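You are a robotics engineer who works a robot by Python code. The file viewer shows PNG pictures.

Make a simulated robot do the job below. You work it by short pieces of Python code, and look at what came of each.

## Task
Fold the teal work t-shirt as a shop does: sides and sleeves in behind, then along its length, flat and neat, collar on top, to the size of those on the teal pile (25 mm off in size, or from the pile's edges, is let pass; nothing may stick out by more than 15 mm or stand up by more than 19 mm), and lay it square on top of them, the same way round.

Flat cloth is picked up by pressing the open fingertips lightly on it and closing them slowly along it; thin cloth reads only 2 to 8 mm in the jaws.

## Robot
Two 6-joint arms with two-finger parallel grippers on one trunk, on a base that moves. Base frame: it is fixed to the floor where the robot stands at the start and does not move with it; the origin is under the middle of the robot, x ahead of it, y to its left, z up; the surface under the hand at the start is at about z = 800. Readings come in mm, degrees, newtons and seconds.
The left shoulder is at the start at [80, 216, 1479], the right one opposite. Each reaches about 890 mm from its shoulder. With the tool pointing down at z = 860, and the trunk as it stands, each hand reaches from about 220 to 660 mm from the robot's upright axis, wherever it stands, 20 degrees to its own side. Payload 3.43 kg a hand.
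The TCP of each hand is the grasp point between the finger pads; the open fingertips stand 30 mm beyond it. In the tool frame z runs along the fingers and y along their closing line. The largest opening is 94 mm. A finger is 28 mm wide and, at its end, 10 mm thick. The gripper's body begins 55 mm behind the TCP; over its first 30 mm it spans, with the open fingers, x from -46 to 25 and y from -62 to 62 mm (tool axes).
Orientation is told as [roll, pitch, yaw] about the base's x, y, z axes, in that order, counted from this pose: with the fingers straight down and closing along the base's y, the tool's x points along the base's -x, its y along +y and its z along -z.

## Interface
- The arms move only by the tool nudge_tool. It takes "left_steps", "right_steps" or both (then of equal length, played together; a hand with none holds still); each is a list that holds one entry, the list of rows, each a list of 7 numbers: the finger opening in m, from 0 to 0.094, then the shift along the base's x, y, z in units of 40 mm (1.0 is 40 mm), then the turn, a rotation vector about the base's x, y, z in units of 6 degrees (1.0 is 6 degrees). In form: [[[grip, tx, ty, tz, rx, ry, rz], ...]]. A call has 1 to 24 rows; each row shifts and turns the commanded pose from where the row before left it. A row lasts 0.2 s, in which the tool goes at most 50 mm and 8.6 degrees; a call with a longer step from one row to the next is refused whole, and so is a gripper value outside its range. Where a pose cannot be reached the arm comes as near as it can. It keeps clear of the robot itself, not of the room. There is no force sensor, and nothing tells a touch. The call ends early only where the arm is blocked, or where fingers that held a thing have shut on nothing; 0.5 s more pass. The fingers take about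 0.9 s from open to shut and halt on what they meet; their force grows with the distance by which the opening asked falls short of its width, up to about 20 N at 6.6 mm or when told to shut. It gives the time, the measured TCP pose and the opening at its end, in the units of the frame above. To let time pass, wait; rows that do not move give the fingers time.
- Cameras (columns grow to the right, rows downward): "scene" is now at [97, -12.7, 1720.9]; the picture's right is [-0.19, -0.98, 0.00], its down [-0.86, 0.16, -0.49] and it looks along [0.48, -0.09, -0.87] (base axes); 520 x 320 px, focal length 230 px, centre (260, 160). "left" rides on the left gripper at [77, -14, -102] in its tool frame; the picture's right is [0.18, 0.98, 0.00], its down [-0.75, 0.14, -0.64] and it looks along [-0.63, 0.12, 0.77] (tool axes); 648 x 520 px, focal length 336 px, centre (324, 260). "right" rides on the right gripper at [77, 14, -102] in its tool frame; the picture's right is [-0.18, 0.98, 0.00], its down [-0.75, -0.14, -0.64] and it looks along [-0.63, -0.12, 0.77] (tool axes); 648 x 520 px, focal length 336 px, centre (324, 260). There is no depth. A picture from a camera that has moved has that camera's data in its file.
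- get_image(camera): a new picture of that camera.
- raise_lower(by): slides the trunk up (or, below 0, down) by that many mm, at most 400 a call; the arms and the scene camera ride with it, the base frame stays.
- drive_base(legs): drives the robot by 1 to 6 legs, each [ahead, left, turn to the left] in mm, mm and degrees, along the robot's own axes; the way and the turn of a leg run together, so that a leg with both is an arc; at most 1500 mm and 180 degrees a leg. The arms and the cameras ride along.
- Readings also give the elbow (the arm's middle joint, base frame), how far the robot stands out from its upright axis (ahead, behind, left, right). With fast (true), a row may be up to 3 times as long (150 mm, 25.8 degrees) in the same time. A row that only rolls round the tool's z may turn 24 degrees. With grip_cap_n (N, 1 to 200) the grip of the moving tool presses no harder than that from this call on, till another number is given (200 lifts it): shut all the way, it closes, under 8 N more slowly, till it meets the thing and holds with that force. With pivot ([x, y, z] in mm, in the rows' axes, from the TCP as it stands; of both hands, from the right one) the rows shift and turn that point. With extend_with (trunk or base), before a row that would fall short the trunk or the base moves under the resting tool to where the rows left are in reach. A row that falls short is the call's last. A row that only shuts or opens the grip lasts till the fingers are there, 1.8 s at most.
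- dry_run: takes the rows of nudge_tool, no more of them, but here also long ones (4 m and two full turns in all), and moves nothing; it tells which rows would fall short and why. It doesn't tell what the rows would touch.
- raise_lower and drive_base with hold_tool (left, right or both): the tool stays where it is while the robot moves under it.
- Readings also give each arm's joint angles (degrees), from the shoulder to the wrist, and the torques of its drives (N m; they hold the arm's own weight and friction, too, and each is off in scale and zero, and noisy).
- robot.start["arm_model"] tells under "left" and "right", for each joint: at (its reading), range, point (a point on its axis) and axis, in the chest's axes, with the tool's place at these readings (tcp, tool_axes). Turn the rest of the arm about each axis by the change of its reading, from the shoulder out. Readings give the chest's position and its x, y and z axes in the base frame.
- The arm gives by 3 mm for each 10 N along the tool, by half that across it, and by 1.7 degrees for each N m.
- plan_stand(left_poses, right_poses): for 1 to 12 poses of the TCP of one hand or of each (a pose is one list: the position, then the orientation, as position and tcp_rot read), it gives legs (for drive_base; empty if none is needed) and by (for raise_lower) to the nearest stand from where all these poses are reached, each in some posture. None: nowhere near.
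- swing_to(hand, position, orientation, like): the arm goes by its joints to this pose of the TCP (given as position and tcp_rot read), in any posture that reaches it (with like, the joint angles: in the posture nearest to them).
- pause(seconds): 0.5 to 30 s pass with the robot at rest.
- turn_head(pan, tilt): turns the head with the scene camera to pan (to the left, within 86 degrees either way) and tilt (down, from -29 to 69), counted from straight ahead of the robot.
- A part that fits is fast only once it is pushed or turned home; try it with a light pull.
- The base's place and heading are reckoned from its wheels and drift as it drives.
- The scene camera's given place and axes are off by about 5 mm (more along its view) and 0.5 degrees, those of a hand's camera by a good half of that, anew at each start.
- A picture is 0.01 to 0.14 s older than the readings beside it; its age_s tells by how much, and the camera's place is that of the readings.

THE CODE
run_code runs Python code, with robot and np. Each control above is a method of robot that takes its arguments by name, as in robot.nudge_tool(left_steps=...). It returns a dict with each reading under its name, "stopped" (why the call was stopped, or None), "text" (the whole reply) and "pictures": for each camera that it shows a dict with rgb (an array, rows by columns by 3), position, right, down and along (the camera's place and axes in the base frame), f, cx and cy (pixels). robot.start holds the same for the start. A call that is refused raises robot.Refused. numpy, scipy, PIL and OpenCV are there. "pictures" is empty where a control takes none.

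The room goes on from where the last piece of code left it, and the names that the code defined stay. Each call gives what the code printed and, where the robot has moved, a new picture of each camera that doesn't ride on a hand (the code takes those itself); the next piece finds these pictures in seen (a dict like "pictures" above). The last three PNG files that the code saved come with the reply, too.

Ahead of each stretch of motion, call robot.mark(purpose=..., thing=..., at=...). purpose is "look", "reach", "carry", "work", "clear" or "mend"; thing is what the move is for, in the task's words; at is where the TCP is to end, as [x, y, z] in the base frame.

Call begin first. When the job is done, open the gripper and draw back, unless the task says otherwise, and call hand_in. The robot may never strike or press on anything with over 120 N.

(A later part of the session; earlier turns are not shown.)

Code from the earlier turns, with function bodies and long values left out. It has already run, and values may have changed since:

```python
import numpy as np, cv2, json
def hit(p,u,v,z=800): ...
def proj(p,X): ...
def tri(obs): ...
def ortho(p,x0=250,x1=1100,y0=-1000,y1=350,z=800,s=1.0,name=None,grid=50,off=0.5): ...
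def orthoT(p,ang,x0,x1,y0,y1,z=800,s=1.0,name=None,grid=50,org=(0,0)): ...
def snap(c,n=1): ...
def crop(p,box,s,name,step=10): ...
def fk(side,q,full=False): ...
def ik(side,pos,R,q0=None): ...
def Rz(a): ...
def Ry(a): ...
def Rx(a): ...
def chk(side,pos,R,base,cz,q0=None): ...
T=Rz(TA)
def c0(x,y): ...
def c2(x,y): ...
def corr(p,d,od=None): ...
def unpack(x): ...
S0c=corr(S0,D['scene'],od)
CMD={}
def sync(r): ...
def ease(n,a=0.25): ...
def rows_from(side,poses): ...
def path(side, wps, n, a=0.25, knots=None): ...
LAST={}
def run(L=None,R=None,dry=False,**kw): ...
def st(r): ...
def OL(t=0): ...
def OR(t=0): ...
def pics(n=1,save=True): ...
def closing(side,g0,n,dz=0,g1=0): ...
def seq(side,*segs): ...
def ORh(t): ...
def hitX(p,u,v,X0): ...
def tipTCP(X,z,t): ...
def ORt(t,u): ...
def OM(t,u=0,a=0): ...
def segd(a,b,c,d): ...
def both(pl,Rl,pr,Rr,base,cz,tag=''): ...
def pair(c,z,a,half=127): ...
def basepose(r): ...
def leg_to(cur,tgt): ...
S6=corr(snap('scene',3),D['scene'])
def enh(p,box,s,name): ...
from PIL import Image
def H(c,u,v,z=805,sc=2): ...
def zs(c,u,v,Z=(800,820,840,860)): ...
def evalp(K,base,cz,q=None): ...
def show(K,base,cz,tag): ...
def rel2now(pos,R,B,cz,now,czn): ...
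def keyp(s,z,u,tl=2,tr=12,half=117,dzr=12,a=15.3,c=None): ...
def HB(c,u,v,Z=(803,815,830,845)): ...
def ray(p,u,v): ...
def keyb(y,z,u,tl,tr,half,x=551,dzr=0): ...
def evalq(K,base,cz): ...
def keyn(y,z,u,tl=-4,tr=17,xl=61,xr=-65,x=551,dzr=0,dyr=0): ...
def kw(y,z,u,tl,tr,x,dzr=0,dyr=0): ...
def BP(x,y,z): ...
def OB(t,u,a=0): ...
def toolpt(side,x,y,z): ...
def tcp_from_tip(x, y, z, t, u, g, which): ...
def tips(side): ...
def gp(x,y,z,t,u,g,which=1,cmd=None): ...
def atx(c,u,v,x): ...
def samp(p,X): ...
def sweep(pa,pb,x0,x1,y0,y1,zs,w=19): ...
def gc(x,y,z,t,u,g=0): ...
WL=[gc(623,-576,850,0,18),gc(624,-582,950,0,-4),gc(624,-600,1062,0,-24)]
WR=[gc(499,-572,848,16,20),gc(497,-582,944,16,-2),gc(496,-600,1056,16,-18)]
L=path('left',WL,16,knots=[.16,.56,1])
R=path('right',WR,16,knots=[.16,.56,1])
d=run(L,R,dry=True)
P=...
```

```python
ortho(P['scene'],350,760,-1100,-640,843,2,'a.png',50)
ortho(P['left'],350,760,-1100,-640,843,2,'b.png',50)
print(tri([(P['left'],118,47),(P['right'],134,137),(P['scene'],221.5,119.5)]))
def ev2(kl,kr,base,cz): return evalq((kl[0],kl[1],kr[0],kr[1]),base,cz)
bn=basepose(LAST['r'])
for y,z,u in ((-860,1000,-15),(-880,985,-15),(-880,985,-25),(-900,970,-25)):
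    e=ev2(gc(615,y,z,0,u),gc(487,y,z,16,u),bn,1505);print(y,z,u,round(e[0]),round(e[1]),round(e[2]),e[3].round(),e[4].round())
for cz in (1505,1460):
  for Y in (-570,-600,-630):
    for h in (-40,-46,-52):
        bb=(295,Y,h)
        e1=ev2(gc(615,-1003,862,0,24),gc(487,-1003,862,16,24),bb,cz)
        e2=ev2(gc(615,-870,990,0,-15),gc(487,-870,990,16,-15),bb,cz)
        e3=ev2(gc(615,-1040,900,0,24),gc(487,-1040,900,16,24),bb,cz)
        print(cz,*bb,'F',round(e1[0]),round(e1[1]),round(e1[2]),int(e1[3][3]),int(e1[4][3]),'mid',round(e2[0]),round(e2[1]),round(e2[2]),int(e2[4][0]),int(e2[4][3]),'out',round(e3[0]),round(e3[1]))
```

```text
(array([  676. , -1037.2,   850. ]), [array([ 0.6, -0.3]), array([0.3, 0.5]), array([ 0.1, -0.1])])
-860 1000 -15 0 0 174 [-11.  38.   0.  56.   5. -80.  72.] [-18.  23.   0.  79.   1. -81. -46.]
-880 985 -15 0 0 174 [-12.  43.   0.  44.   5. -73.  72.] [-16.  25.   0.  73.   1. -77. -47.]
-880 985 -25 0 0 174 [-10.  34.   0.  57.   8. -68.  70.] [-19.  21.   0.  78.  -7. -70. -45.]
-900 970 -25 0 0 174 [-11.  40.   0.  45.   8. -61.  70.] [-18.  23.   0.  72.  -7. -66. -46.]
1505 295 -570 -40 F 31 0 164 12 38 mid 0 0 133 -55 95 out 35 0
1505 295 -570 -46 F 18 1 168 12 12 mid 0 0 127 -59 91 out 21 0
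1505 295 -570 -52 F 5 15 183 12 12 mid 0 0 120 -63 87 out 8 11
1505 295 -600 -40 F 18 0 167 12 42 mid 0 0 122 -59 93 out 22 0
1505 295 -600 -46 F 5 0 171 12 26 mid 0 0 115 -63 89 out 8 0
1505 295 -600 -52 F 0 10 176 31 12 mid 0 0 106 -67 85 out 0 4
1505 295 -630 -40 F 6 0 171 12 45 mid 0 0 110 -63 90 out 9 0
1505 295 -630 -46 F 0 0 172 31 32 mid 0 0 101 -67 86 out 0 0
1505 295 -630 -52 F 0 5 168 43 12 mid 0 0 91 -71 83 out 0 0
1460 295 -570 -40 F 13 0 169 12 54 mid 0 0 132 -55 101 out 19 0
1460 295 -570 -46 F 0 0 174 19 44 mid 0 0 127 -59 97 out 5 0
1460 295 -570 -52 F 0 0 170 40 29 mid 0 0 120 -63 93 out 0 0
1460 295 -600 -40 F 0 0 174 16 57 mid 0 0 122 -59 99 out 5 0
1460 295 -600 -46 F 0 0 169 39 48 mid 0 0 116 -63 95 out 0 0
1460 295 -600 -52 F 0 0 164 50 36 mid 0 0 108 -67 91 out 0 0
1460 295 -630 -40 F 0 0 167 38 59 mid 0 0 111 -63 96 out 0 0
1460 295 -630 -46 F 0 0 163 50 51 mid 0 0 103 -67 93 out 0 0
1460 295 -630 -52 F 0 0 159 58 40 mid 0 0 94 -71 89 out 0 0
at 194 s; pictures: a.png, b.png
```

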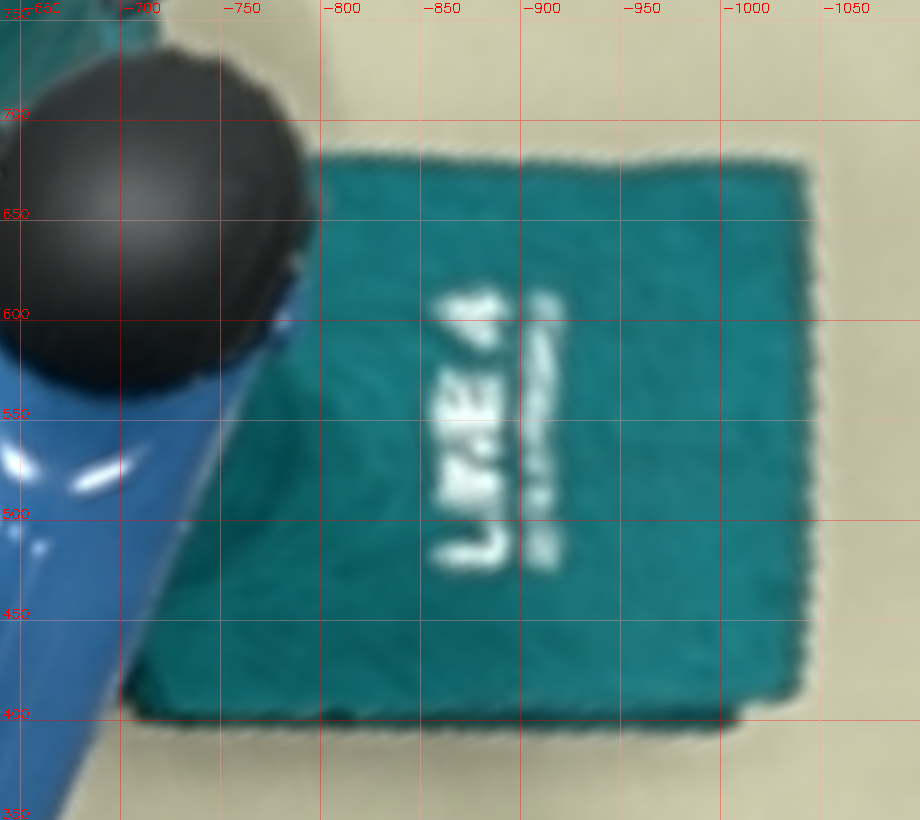

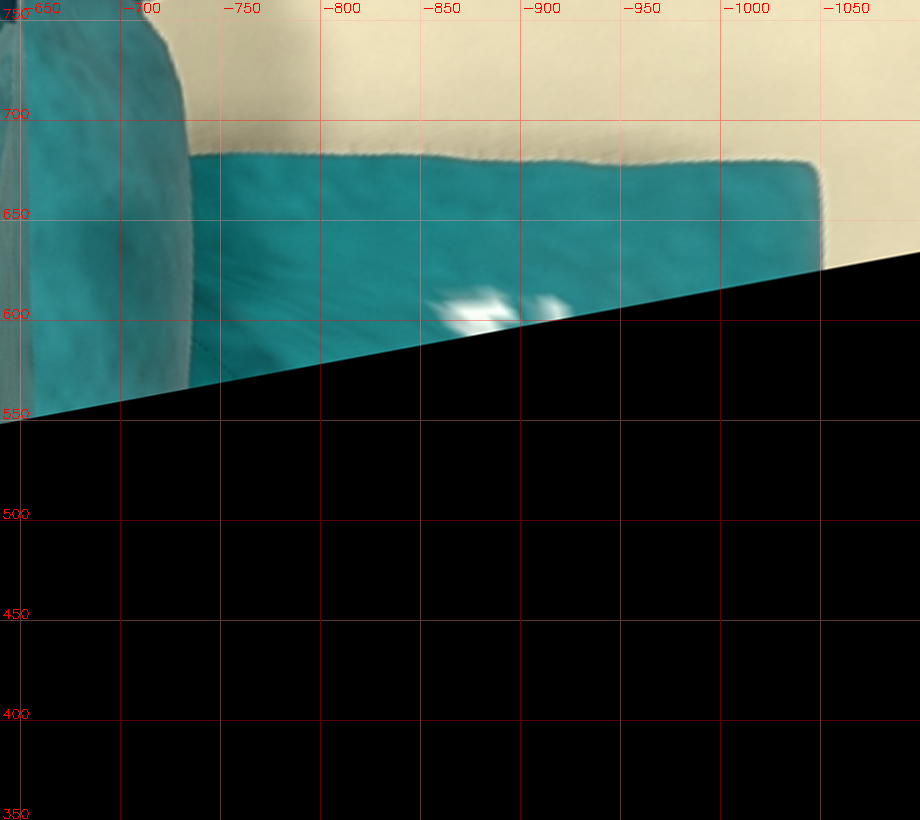

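```python
robot.mark(purpose='carry',thing='teal work t-shirt onto the teal pile',at=[476,-885,1005])
WL=[gc(620,-650,1112,0,-24),gc(615,-770,1080,0,-20),gc(613,-892,980,0,-12)]
WR=[gc(491,-649,1106,16,-18),gc(485,-767,1075,16,-16),gc(483,-888,977,16,-12)]
L=path('left',WL,20,0.15);R=path('right',WR,20,0.15)
d=run(L,R,dry=True)
if 'every row' in d['text']:
    r=run(L,R)
    print(tips('left'),tips('right'))
    P=pics(3,True)
    Image.fromarray(P['scene']['rgb']).resize((1040,640),Image.LANCZOS).save('s.png')
```

```text
every row is in reach
left [ 825.4 -691.8 1010.4] err [0.4 0.8 1.1] rot err [-0.5  0.1  0.3] open 6.8 tq [-0.53, 17.71, -0.86, 5.36, -0.11, 0.44, -0.06]
right [ 690.4 -725.4 1005.9] err [-0.3  0.   0.7] rot err [-0.  -0.3  0.2] open 8.1 tq [0.5, 17.6, 0.47, 8.58, -0.06, 0.52, 0.05]
t 199.3 chest [ 284.4 -221.6 1505.7]
(array([ 614., -888.,  980.]), array([ 614., -895.,  982.])) (array([ 483., -884.,  977.]), array([ 483., -892.,  979.]))
at 199 s; pictures: scene, l.png, r.png, s.png
```

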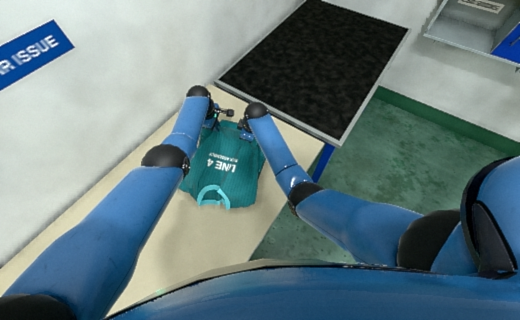

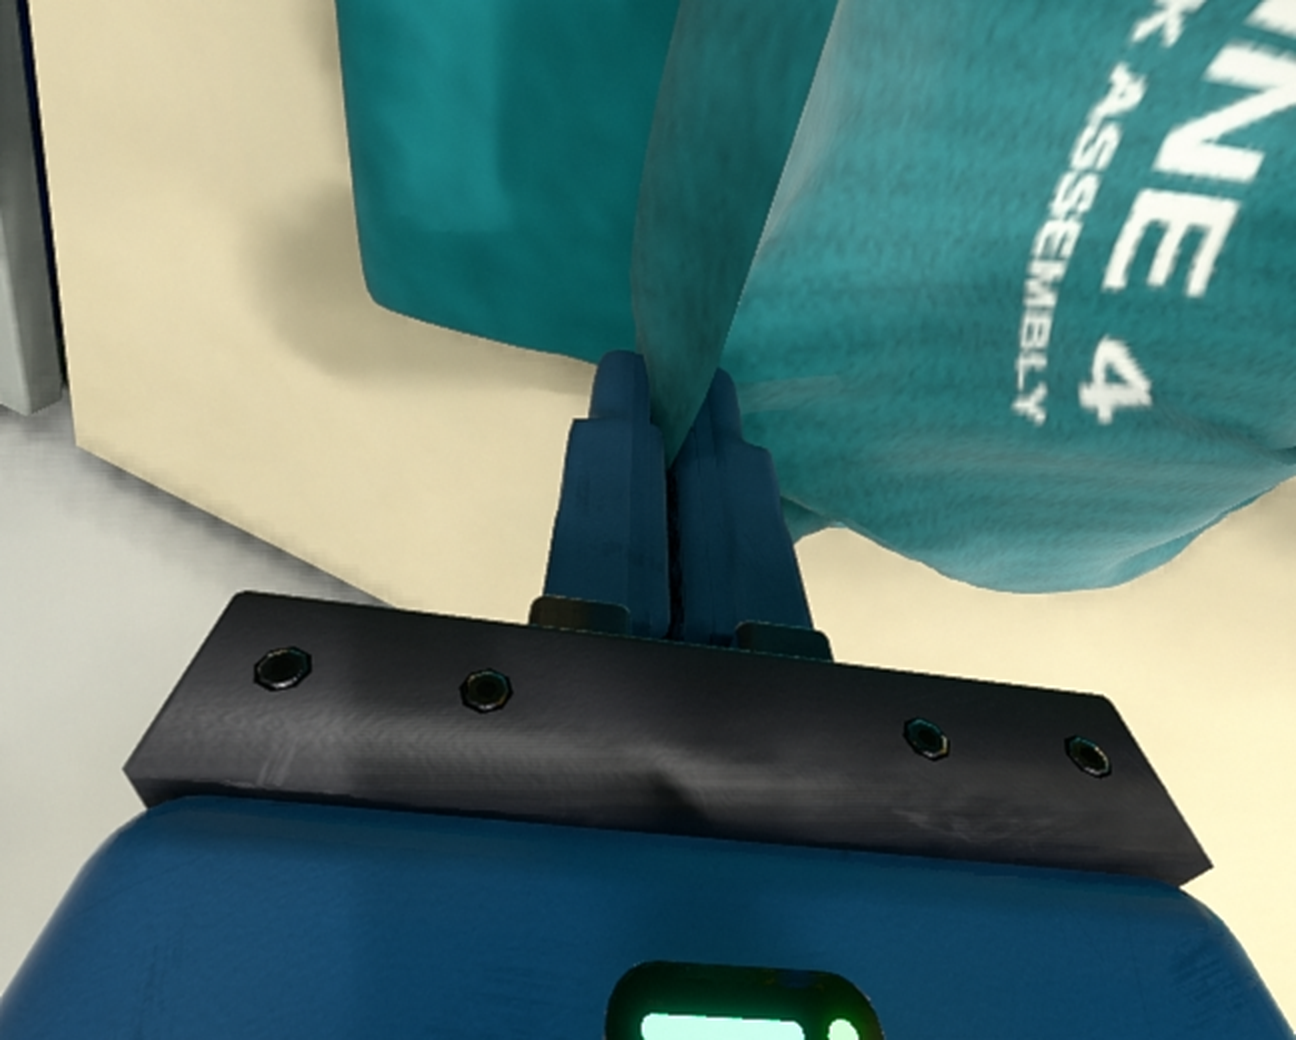

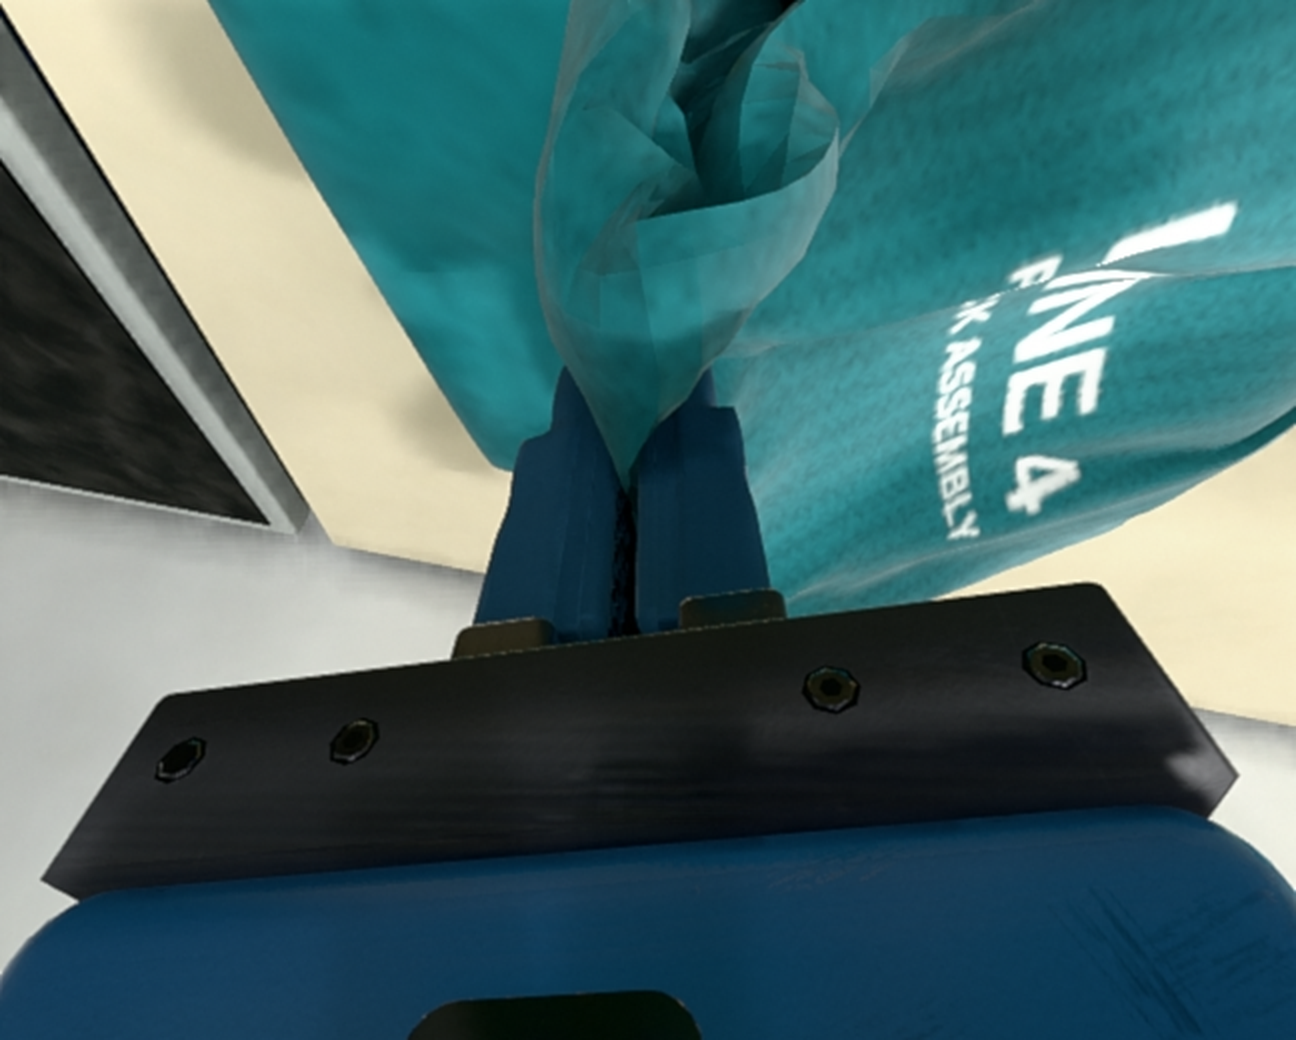

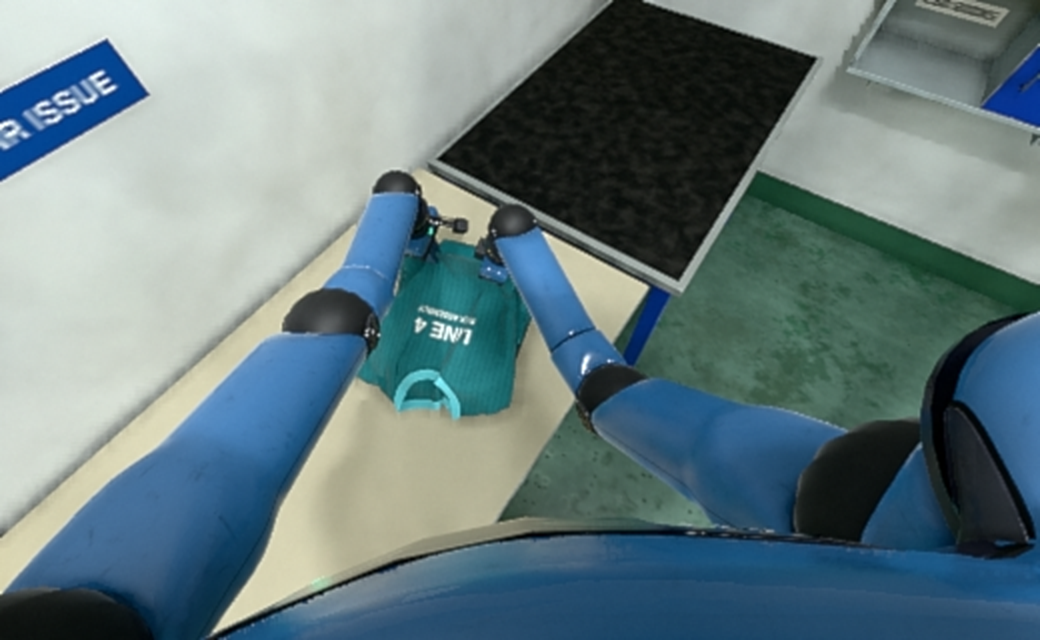

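```python
enh(P['scene'],(170,110,280,220),9,'a.png')
ortho(P['scene'],330,780,-1060,-580,860,2,'b.png',50)
print('Y',tri([(P['left'],515,208),(P['right'],481,263),(P['scene'],210.5,154.5)]))
print('K',tri([(P['left'],578,13),(P['right'],484,158)]))
print('P',tri([(P['right'],518,135),(P['scene'],236.5,160.5)]))
print('L top',tri([(P['right'],615,110),(P['scene'],233,172)]))
```

```text
Y (array([ 614. , -793.7,  923.3]), [array([-0.4, -3.9]), array([1.7, 0.1]), array([-0.4, -0.3])])
K (array([ 528.3, -807.6,  901.9]), [array([-0.8, -0.3]), array([0.6, 0.2])])
P (array([ 496.8, -800.3,  921.7]), [array([-0., -0.]), array([ 0., -0.])])
L top (array([ 497. , -753.7,  904.5]), [array([ 1.5, -2.2]), array([-0.2, -0.2])])
at 199 s; pictures: a.png, b.png
```

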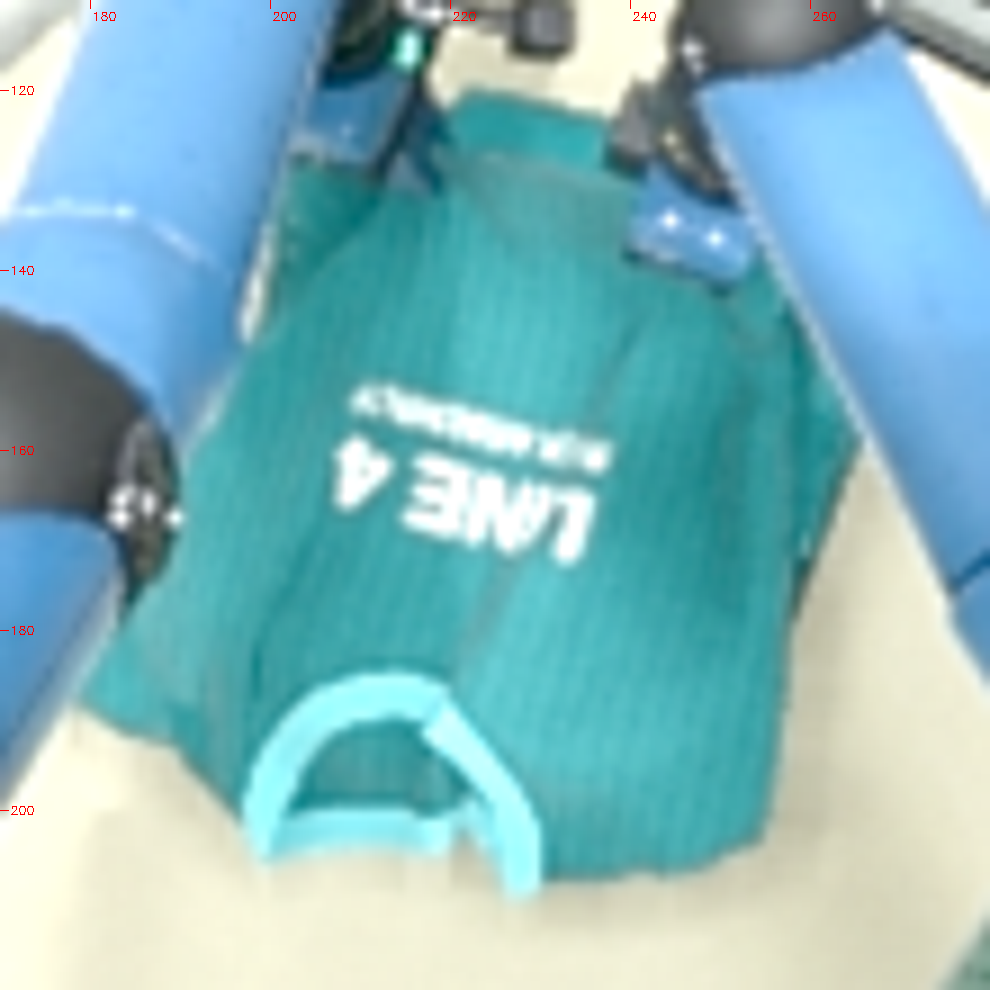

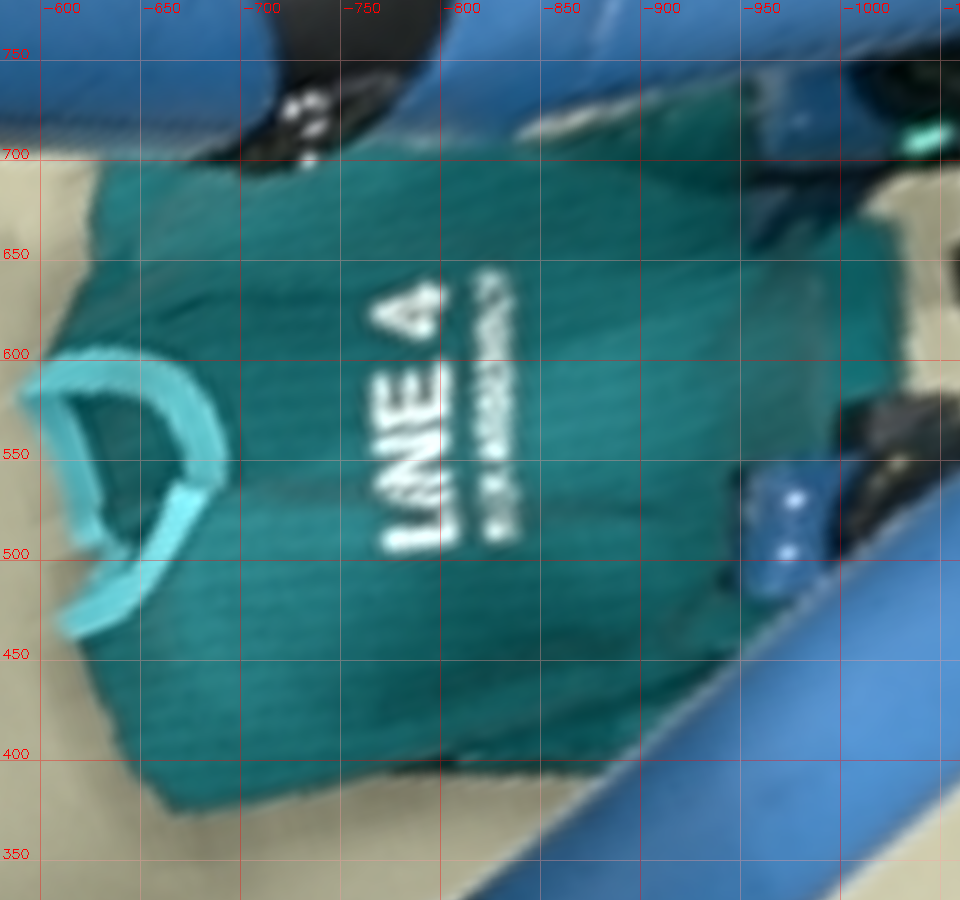

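```python
for nm in ('S0c','S1c','S2c','S5','S6'):
    p=globals()[nm];print(nm,(T.T@np.array(p['position'])).round(),(T.T@np.array(p['along'])).round(2))
ims=[np.array(Image.fromarray(globals()[nm]['rgb']).resize((1040,640),Image.LANCZOS)) for nm in ('S0c','S1c')]
Image.fromarray(np.vstack(ims)).save('a.png')
ims=[np.array(Image.fromarray(globals()[nm]['rgb']).resize((1040,640),Image.LANCZOS)) for nm in ('S5','S6')]
Image.fromarray(np.vstack(ims)).save('b.png')
import shutil;print(shutil.which('gcc'),shutil.which('cc'))
```

```text
S0c [  97.   13. 1727.] [ 0.5  0.  -0.9]
S1c [ 186.  -50. 1729.] [ 0.5 -0.1 -0.9]
S2c [ 189.  -53. 1639.] [ 0.5 -0.1 -0.9]
S5 [ 286.  -53. 1663.] [ 0.5 -0.1 -0.9]
S6 [ 206.  -22. 1663.] [ 0.4 -0.3 -0.9]
None None
at 199 s; pictures: a.png, b.png
```

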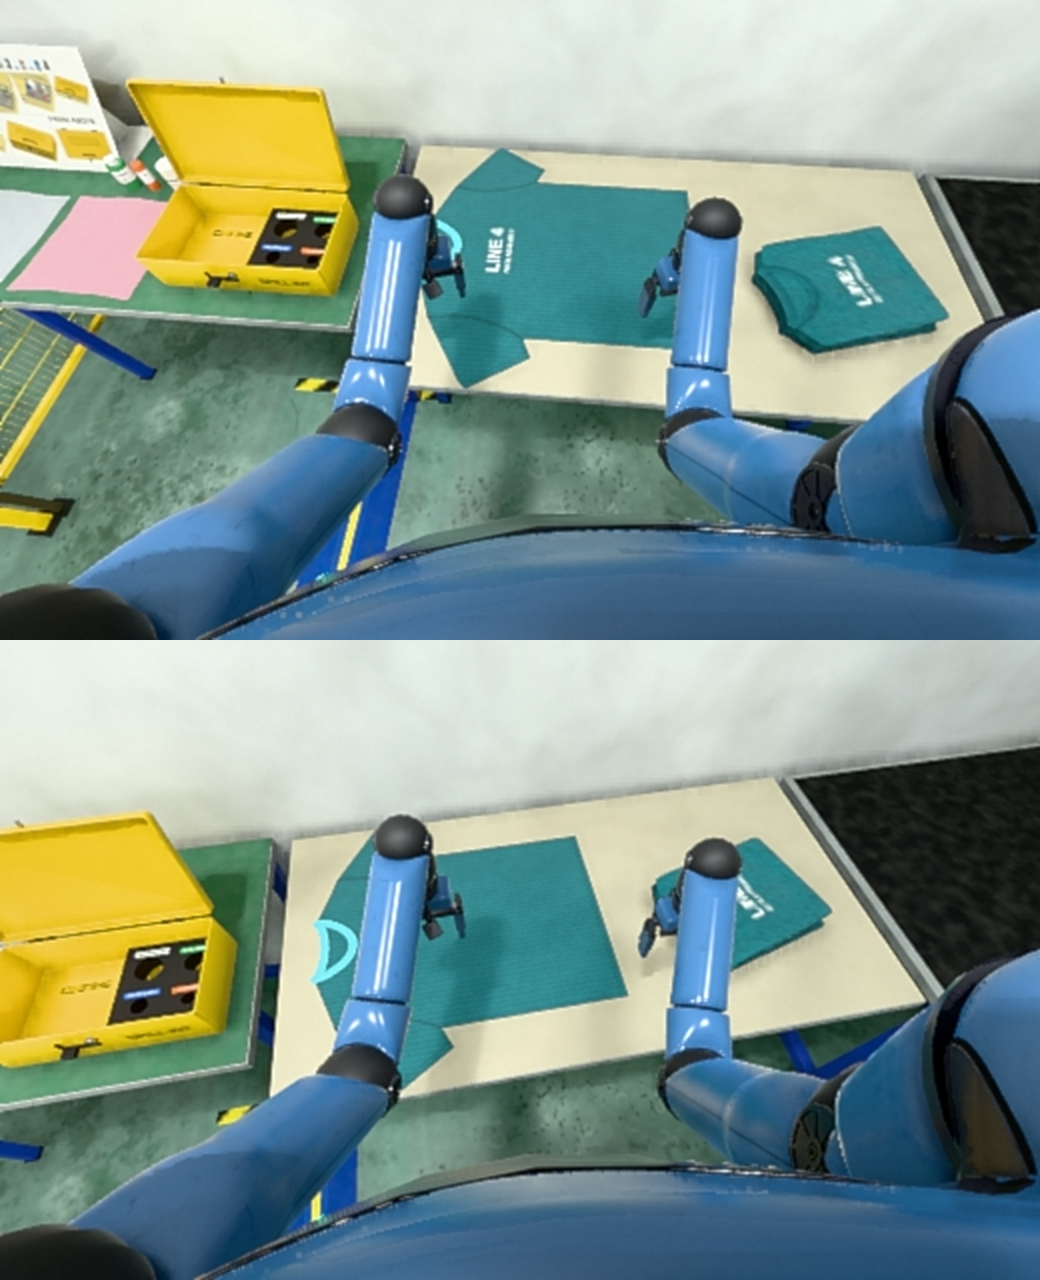

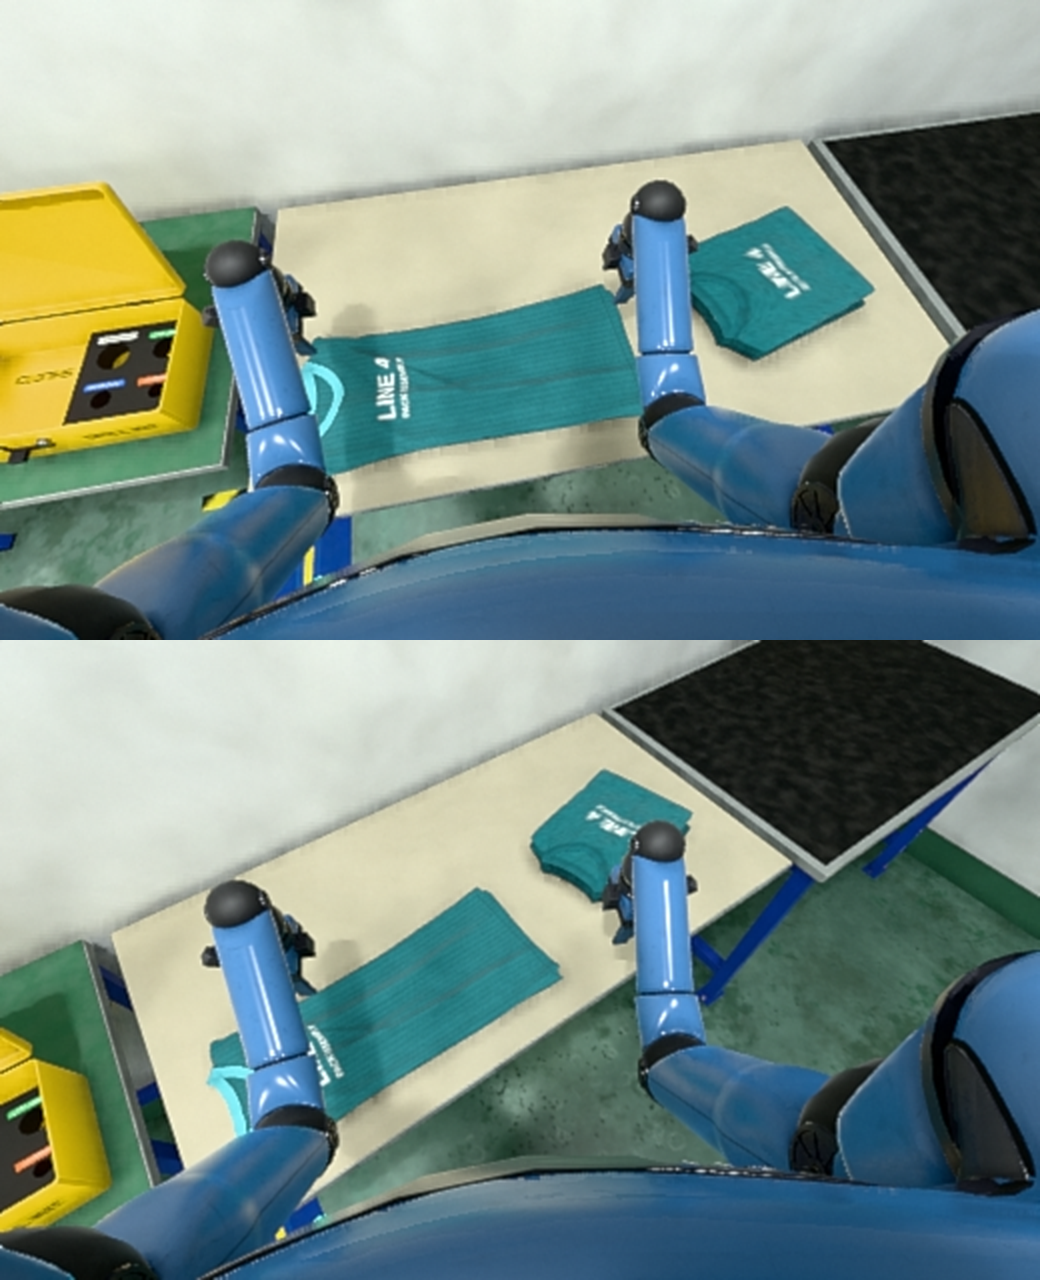

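```python
crop(S0c,(130,170,250,300),8,'a.png',10)
for nm,(u,v) in dict(foot=(223,199),foot2=(207,197),lane1=(205,210),lane2=(193,275),tape=(150,192),gleg=(75,187),post=(30,255)).items():
    print(nm,(T.T@hit(S0c,u/1,v/1,0)).round())
print('right leg S6',(T.T@hit(S6,354,180,0)).round(),'S0',(T.T@hit(S0c,398,213,0)).round())
print('table corners',(T.T@hit(S6,56,147,800)).round(),(T.T@hit(S6,298,36,800)).round(),(T.T@hit(S6,395,111,800)).round())
```

```text
foot [707. 364.  -0.]
foot2 [714. 494.   0.]
lane1 [609. 489.   0.]
lane2 [159. 481.   0.]
tape [721. 959.   0.]
gleg [ 716. 1583.    0.]
post [ 193. 1653.    0.]
right leg S6 [  398. -1066.     0.] S0 [ 699. -982.    0.]
table corners [1206.  392.  800.] [ 1191. -1023.   800.] [  443. -1003.   800.]
at 199 s; pictures: a.png
```

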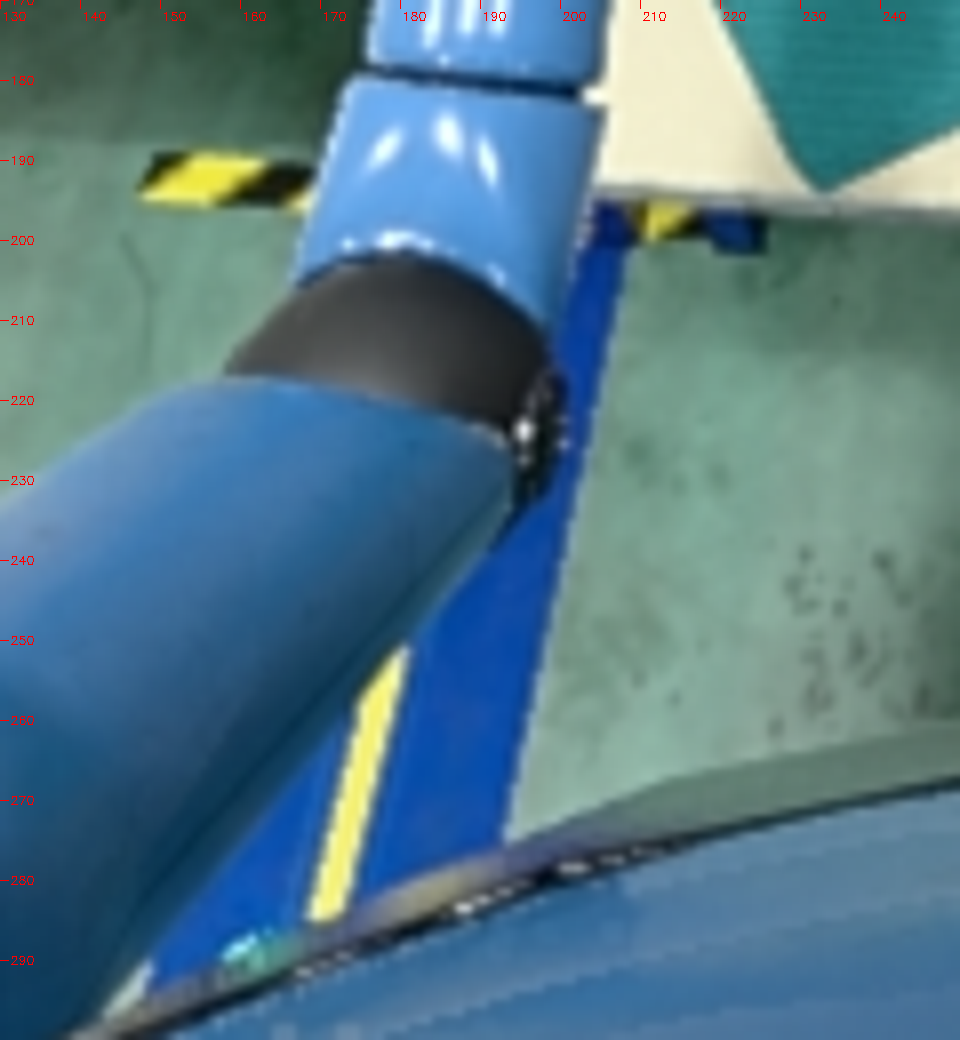

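```python
def gt(X,Y,z,t,u,a=0,g=0,which=0,gg=0):
    Rm=OM(t,u,a);return (np.array([X,Y,z],float)-Rm@np.array([0,which*gg/2,30.]),Rm,g)
XC=680
def pr2(Y,z,u,half=65,tl=0,tr=16,xc=XC): return gt(xc+half,Y,z,tl,u),gt(xc-half,Y,z,tr,u)
print('hang here');
for y,z,u in ((-760,1185,-32),(-800,1185,-32),(-800,1185,-25)):
    e=ev2(gc(614,y,z,0,u),gc(484,y,z,16,u),bn,1505);print(y,z,u,round(e[0]),round(e[1]),round(e[2]),e[3].round(),e[4].round())
for X in (200,240,280):
  for Y in (380,440,500,560):
    for h in (-30,-40,-50):
        bb=(X,Y,h)
        e3=ev2(*pr2(0,822,12),bb,1380)
        if max(e3[:2])>0.5: continue
        e0=ev2(*pr2(300,1125,-25),bb,1505)
        e1=ev2(*pr2(130,990,-10),bb,1505)
        e2=ev2(*pr2(130,990,-10),bb,1420)
        e4=ev2(*pr2(320,805,-20,100,0,10),bb,1380)
        f=lambda e:f'{round(e[0])}/{round(e[1])}/{round(e[2])}'
        print(*bb,'top',f(e0),'mid',f(e1),f(e2),'low',f(e3),int(e3[3][3]),int(e3[4][3]),'collar',f(e4),int(e4[4][0]))
```

```text
hang here
-760 1185 -32 0 0 176 [  -4.   22.    0.  114.   13. -106.   73.] [ -35.   19.    0.  118.  -20. -105.  -42.]
-800 1185 -32 0 0 176 [  -6.   26.    0.  106.   12. -102.   73.] [ -30.   21.    0.  114.  -17. -102.  -45.]
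-800 1185 -25 0 0 176 [  -8.   31.    0.  101.    9. -108.   74.] [ -27.   24.    0.  112.  -11. -108.  -44.]
240 380 -50 top 27/0/77 mid 0/0/137 4/0/134 low 0/0/171 36 74 collar 0/0/43 -77
280 380 -50 top 25/10/80 mid 0/0/146 7/0/142 low 0/0/173 47 82 collar 0/0/49 -80
at 199 s; pictures: none, as the robot has not moved
```

```python
def XA(Y): return 692-0.07*(Y+430)
def pr2(Y,z,u,half=65,tl=0,tr=16,a=4,X=None,ur=None,dzr=0,g=0):
    X=XA(Y) if X is None else X;e=Rz(a)@np.array([1.,0,0])
    return gt(X+half*e[0],Y+half*e[1],z,tl,u,a,g),gt(X-half*e[0],Y-half*e[1],z+dzr,tr,u if ur is None else ur,a,g)
f=lambda e:f'{round(e[0])}/{round(e[1])}/gap {round(e[2])} j6 {int(e[3][5])} {int(e[4][5])} elb {int(e[3][3])} {int(e[4][3])}'
KH=pr2(-500,1148,-28,X=712,ur=-22,dzr=-4)
print('hang',f(ev2(*KH,bn,1505)))
rel=np.array([712,-500])-bn[:2];B1=(XA(350)-rel[0],350-rel[1],-46);print(B1)
print('mid',f(ev2(*pr2(125,985,-12),B1,1505)))
for B2 in ((235,390,-50),(250,380,-48),(250,360,-46)):
    print(B2,f(ev2(*pr2(125,985,-12),B2,1505)),'|',f(ev2(*pr2(125,985,-12),B2,1410)),'|',f(ev2(*pr2(8,824,15),B2,1410)))
K1=pr2(-600,1075,-20,X=740,a=11,dzr=-3)
L=path('left',[K1[0],KH[0]],14);R=path('right',[K1[1],KH[1]],14)
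d=run(L,R,dry=True)
```

```text
hang 0/0/gap 163 j6 -111 -112 elb 120 116
(np.float64(208.6269461360397), np.float64(627.9665183301112), -46)
mid 0/0/gap 176 j6 -64 -81 elb 20 79
(235, 390, -50) 0/0/gap 152 j6 -98 -88 elb 101 98 | 1/0/gap 149 j6 -114 -105 elb 113 110 | 3/0/gap 175 j6 -78 -83 elb 12 67
(250, 380, -48) 0/0/gap 154 j6 -99 -89 elb 103 103 | 2/0/gap 151 j6 -114 -106 elb 115 115 | 0/0/gap 176 j6 -84 -86 elb 23 74
(250, 360, -46) 0/0/gap 151 j6 -99 -90 elb 105 104 | 4/0/gap 148 j6 -114 -107 elb 116 116 | 0/0/gap 176 j6 -89 -86 elb 33 78
every row is in reach
at 199 s; pictures: scene
```

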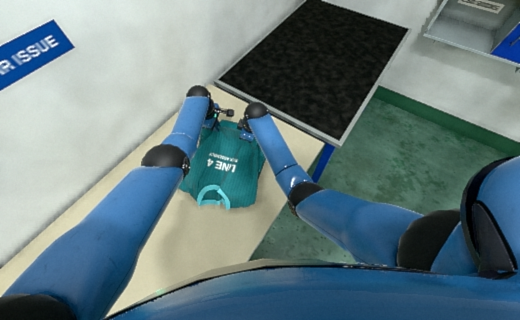

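```python
robot.mark(purpose='mend',thing='teal work t-shirt: take it back to the table to refold, as its side flaps slid open',at=(T@pr2(350,1148,-22)[1][0]).tolist())
r=run(L,R)
if not r['stopped']:
    cur=basepose(r);lg=leg_to(cur,B1);print(cur,lg)
    r=robot.drive_base(legs=[lg]);LAST['r']=r;print(r['stopped'],basepose(r));sync(r)
    for s in CMD: CMD[s][2]=0.
    st(r)
P=pics(2,True)
Image.fromarray(P['scene']['rgb']).resize((1040,640),Image.LANCZOS).save('s.png')
```

```text
left [ 776.1 -481.3 1175. ] err [0.2 0.2 0.5] rot err [-0.   0.   0.4] open 6.8 tq [-1.82, 10.67, -1.1, 4.2, 0.23, 0.78, 0.04]
right [ 638.6 -494.7 1172. ] err [ 0.4 -0.4  1.3] rot err [ 0.3 -0.2  0.2] open 8.1 tq [-0.06, 13.61, 0.36, 7.22, -0.32, 0.34, 0.02]
t 202.6 chest [ 284.2 -221.6 1505.7]
[ 283.2 -222.   -46. ] [-663.2603447240948, 536.7968657848844, 0.0]
None [201.1 635.7 -47. ]
left [ 689.1  367.  1174.6] err [0. 0. 0.] rot err [0. 0. 0.] open 6.8 tq [-0.79, 10.21, -1.04, 4.44, 0.23, 0.79, -0.04]
right [ 551.   356.7 1171.6] err [0. 0. 0.] rot err [0. 0. 0.] open 8.1 tq [0.59, 13.24, 0.4, 7.04, -0.26, 0.41, 0.02]
t 209.0 chest [ 202.   635.8 1505.7]
at 212 s; pictures: scene, l.png, r.png, s.png
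```

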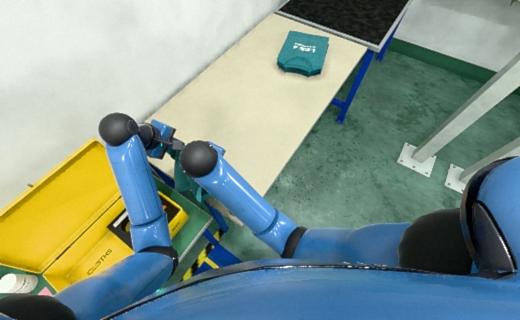

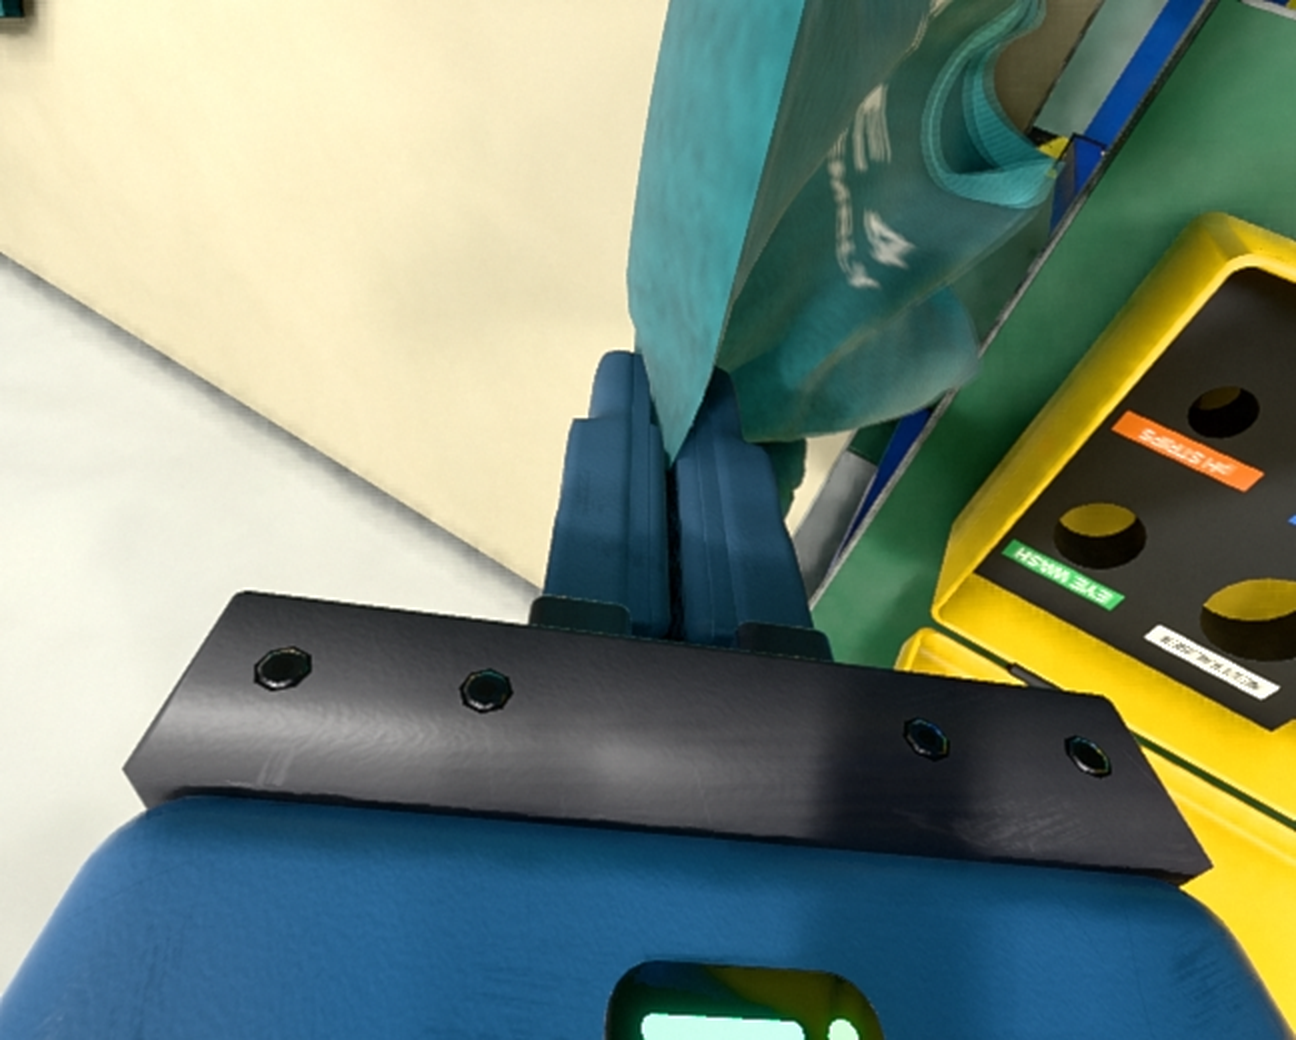

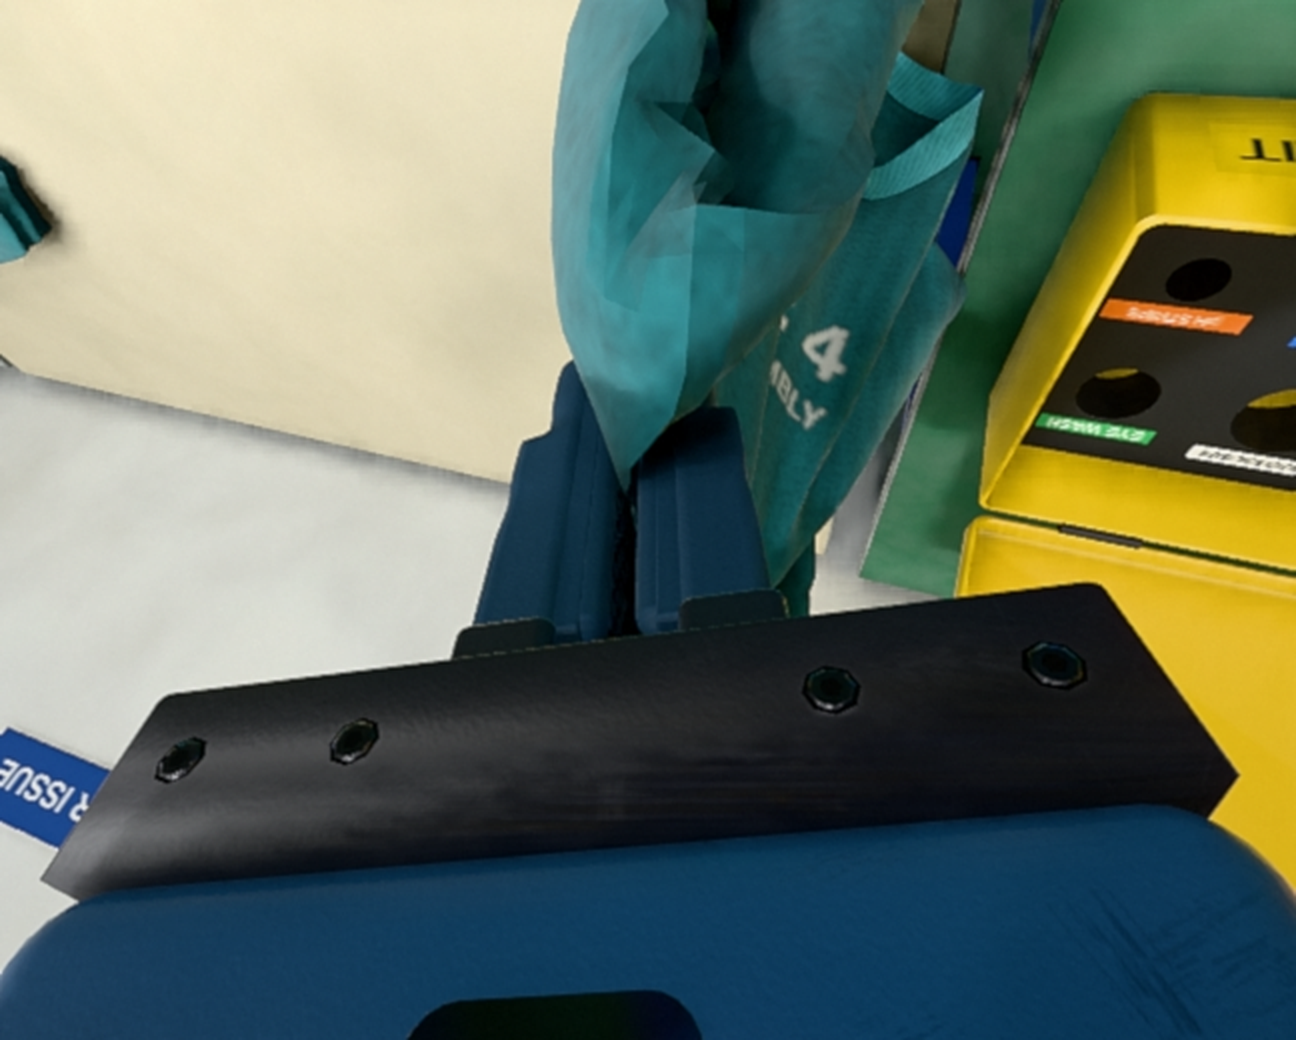

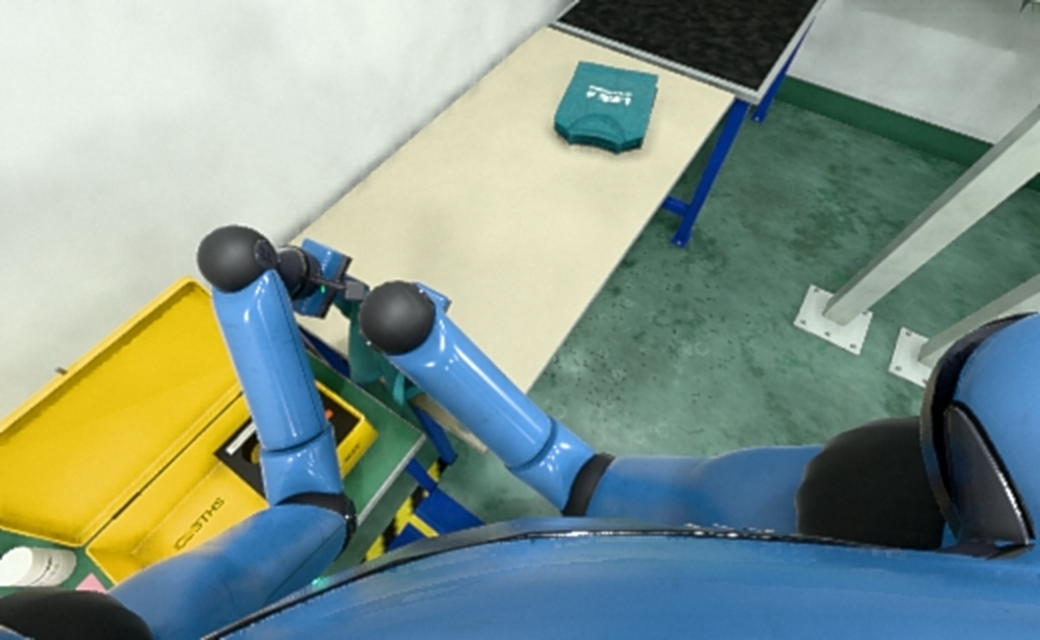

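```python
def HT(c,u,v,z,sc=1): return (T.T@hit(P[c],u/sc,v/sc,z)).round()
print('front edge',HT('scene',527,393,800,2),HT('scene',640,232,800,2),HT('scene',735,99,800,2))
print('left end',HT('scene',484,451,800,2),HT('scene',303,327,800,2),HT('right',948,20,800,2),HT('left',800,530,800,2),HT('left',1030,130,800,2))
print('pile',HT('scene',579,62,848,2),HT('scene',658,73,848,2),HT('scene',644,137,845,2),HT('scene',555,118,845,2))
print('box corner',tri([(P['left'],620,128),(P['right'],572,109),(P['scene'],188,217)])[0]@T)
print('far tip',T.T@tri([(P['left'],529,80),(P['right'],491,44)])[0])
print(LAST['r']['left_elbow']@T)
```

```text
front edge [445. 246. 800.] [ 430. -304.  800.] [ 407. -988.  800.]
left end [453. 400. 800.] [984. 389. 800.] [627. 392. 800.] [955. 388. 800.] [645. 396. 800.]
pile [ 908. -827.  848.] [ 659. -909.  848.] [ 566. -601.  845.] [ 833. -537.  845.]
box corner [647.6 495.8 899.1]
far tip [652.3 416.4 816.9]
[ 500.6  640.8 1162. ]
at 212 s; pictures: none, as the robot has not moved
```

```python
def XA(Y): return 668-0.038*(Y+430)
robot.mark(purpose='mend',thing='teal work t-shirt: lay it on the table to open it',at=(T@pr2(10,824,12,a=2.2)[1][0]).tolist())
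W=[pr2(298,1102,-24,a=2.5,X=628,ur=-20,dzr=-3),pr2(215,1052,-19,a=2.2,X=640,ur=-17,dzr=-3),pr2(128,985,-14,a=2.2,dzr=-3)]
L=path('left',[w[0] for w in W],16,0.2);R=path('right',[w[1] for w in W],16,0.2)
d=run(L,R,dry=True)
if 'every row' in d['text']:
    r=run(L,R)
    P=pics(2,True)
    Image.fromarray(P['scene']['rgb']).resize((1040,640),Image.LANCZOS).save('s.png')
```

```text
every row is in reach
left [ 710.8  139.3 1014.7] err [-0.6  1.6  0.6] rot err [-0.2  0.1  0.2] open 6.8 tq [-0.95, 17.72, -0.89, 4.92, 0.1, 0.34, 0.02]
right [ 573.1  133.4 1010.7] err [-0.2  1.2  0.7] rot err [-0.2 -0.1  0.2] open 8.1 tq [0.33, 15.69, 0.42, 8.37, -0.15, 0.39, 0.07]
t 215.2 chest [ 202.   637.2 1505.7]
at 219 s; pictures: scene, l.png, r.png, s.png
```

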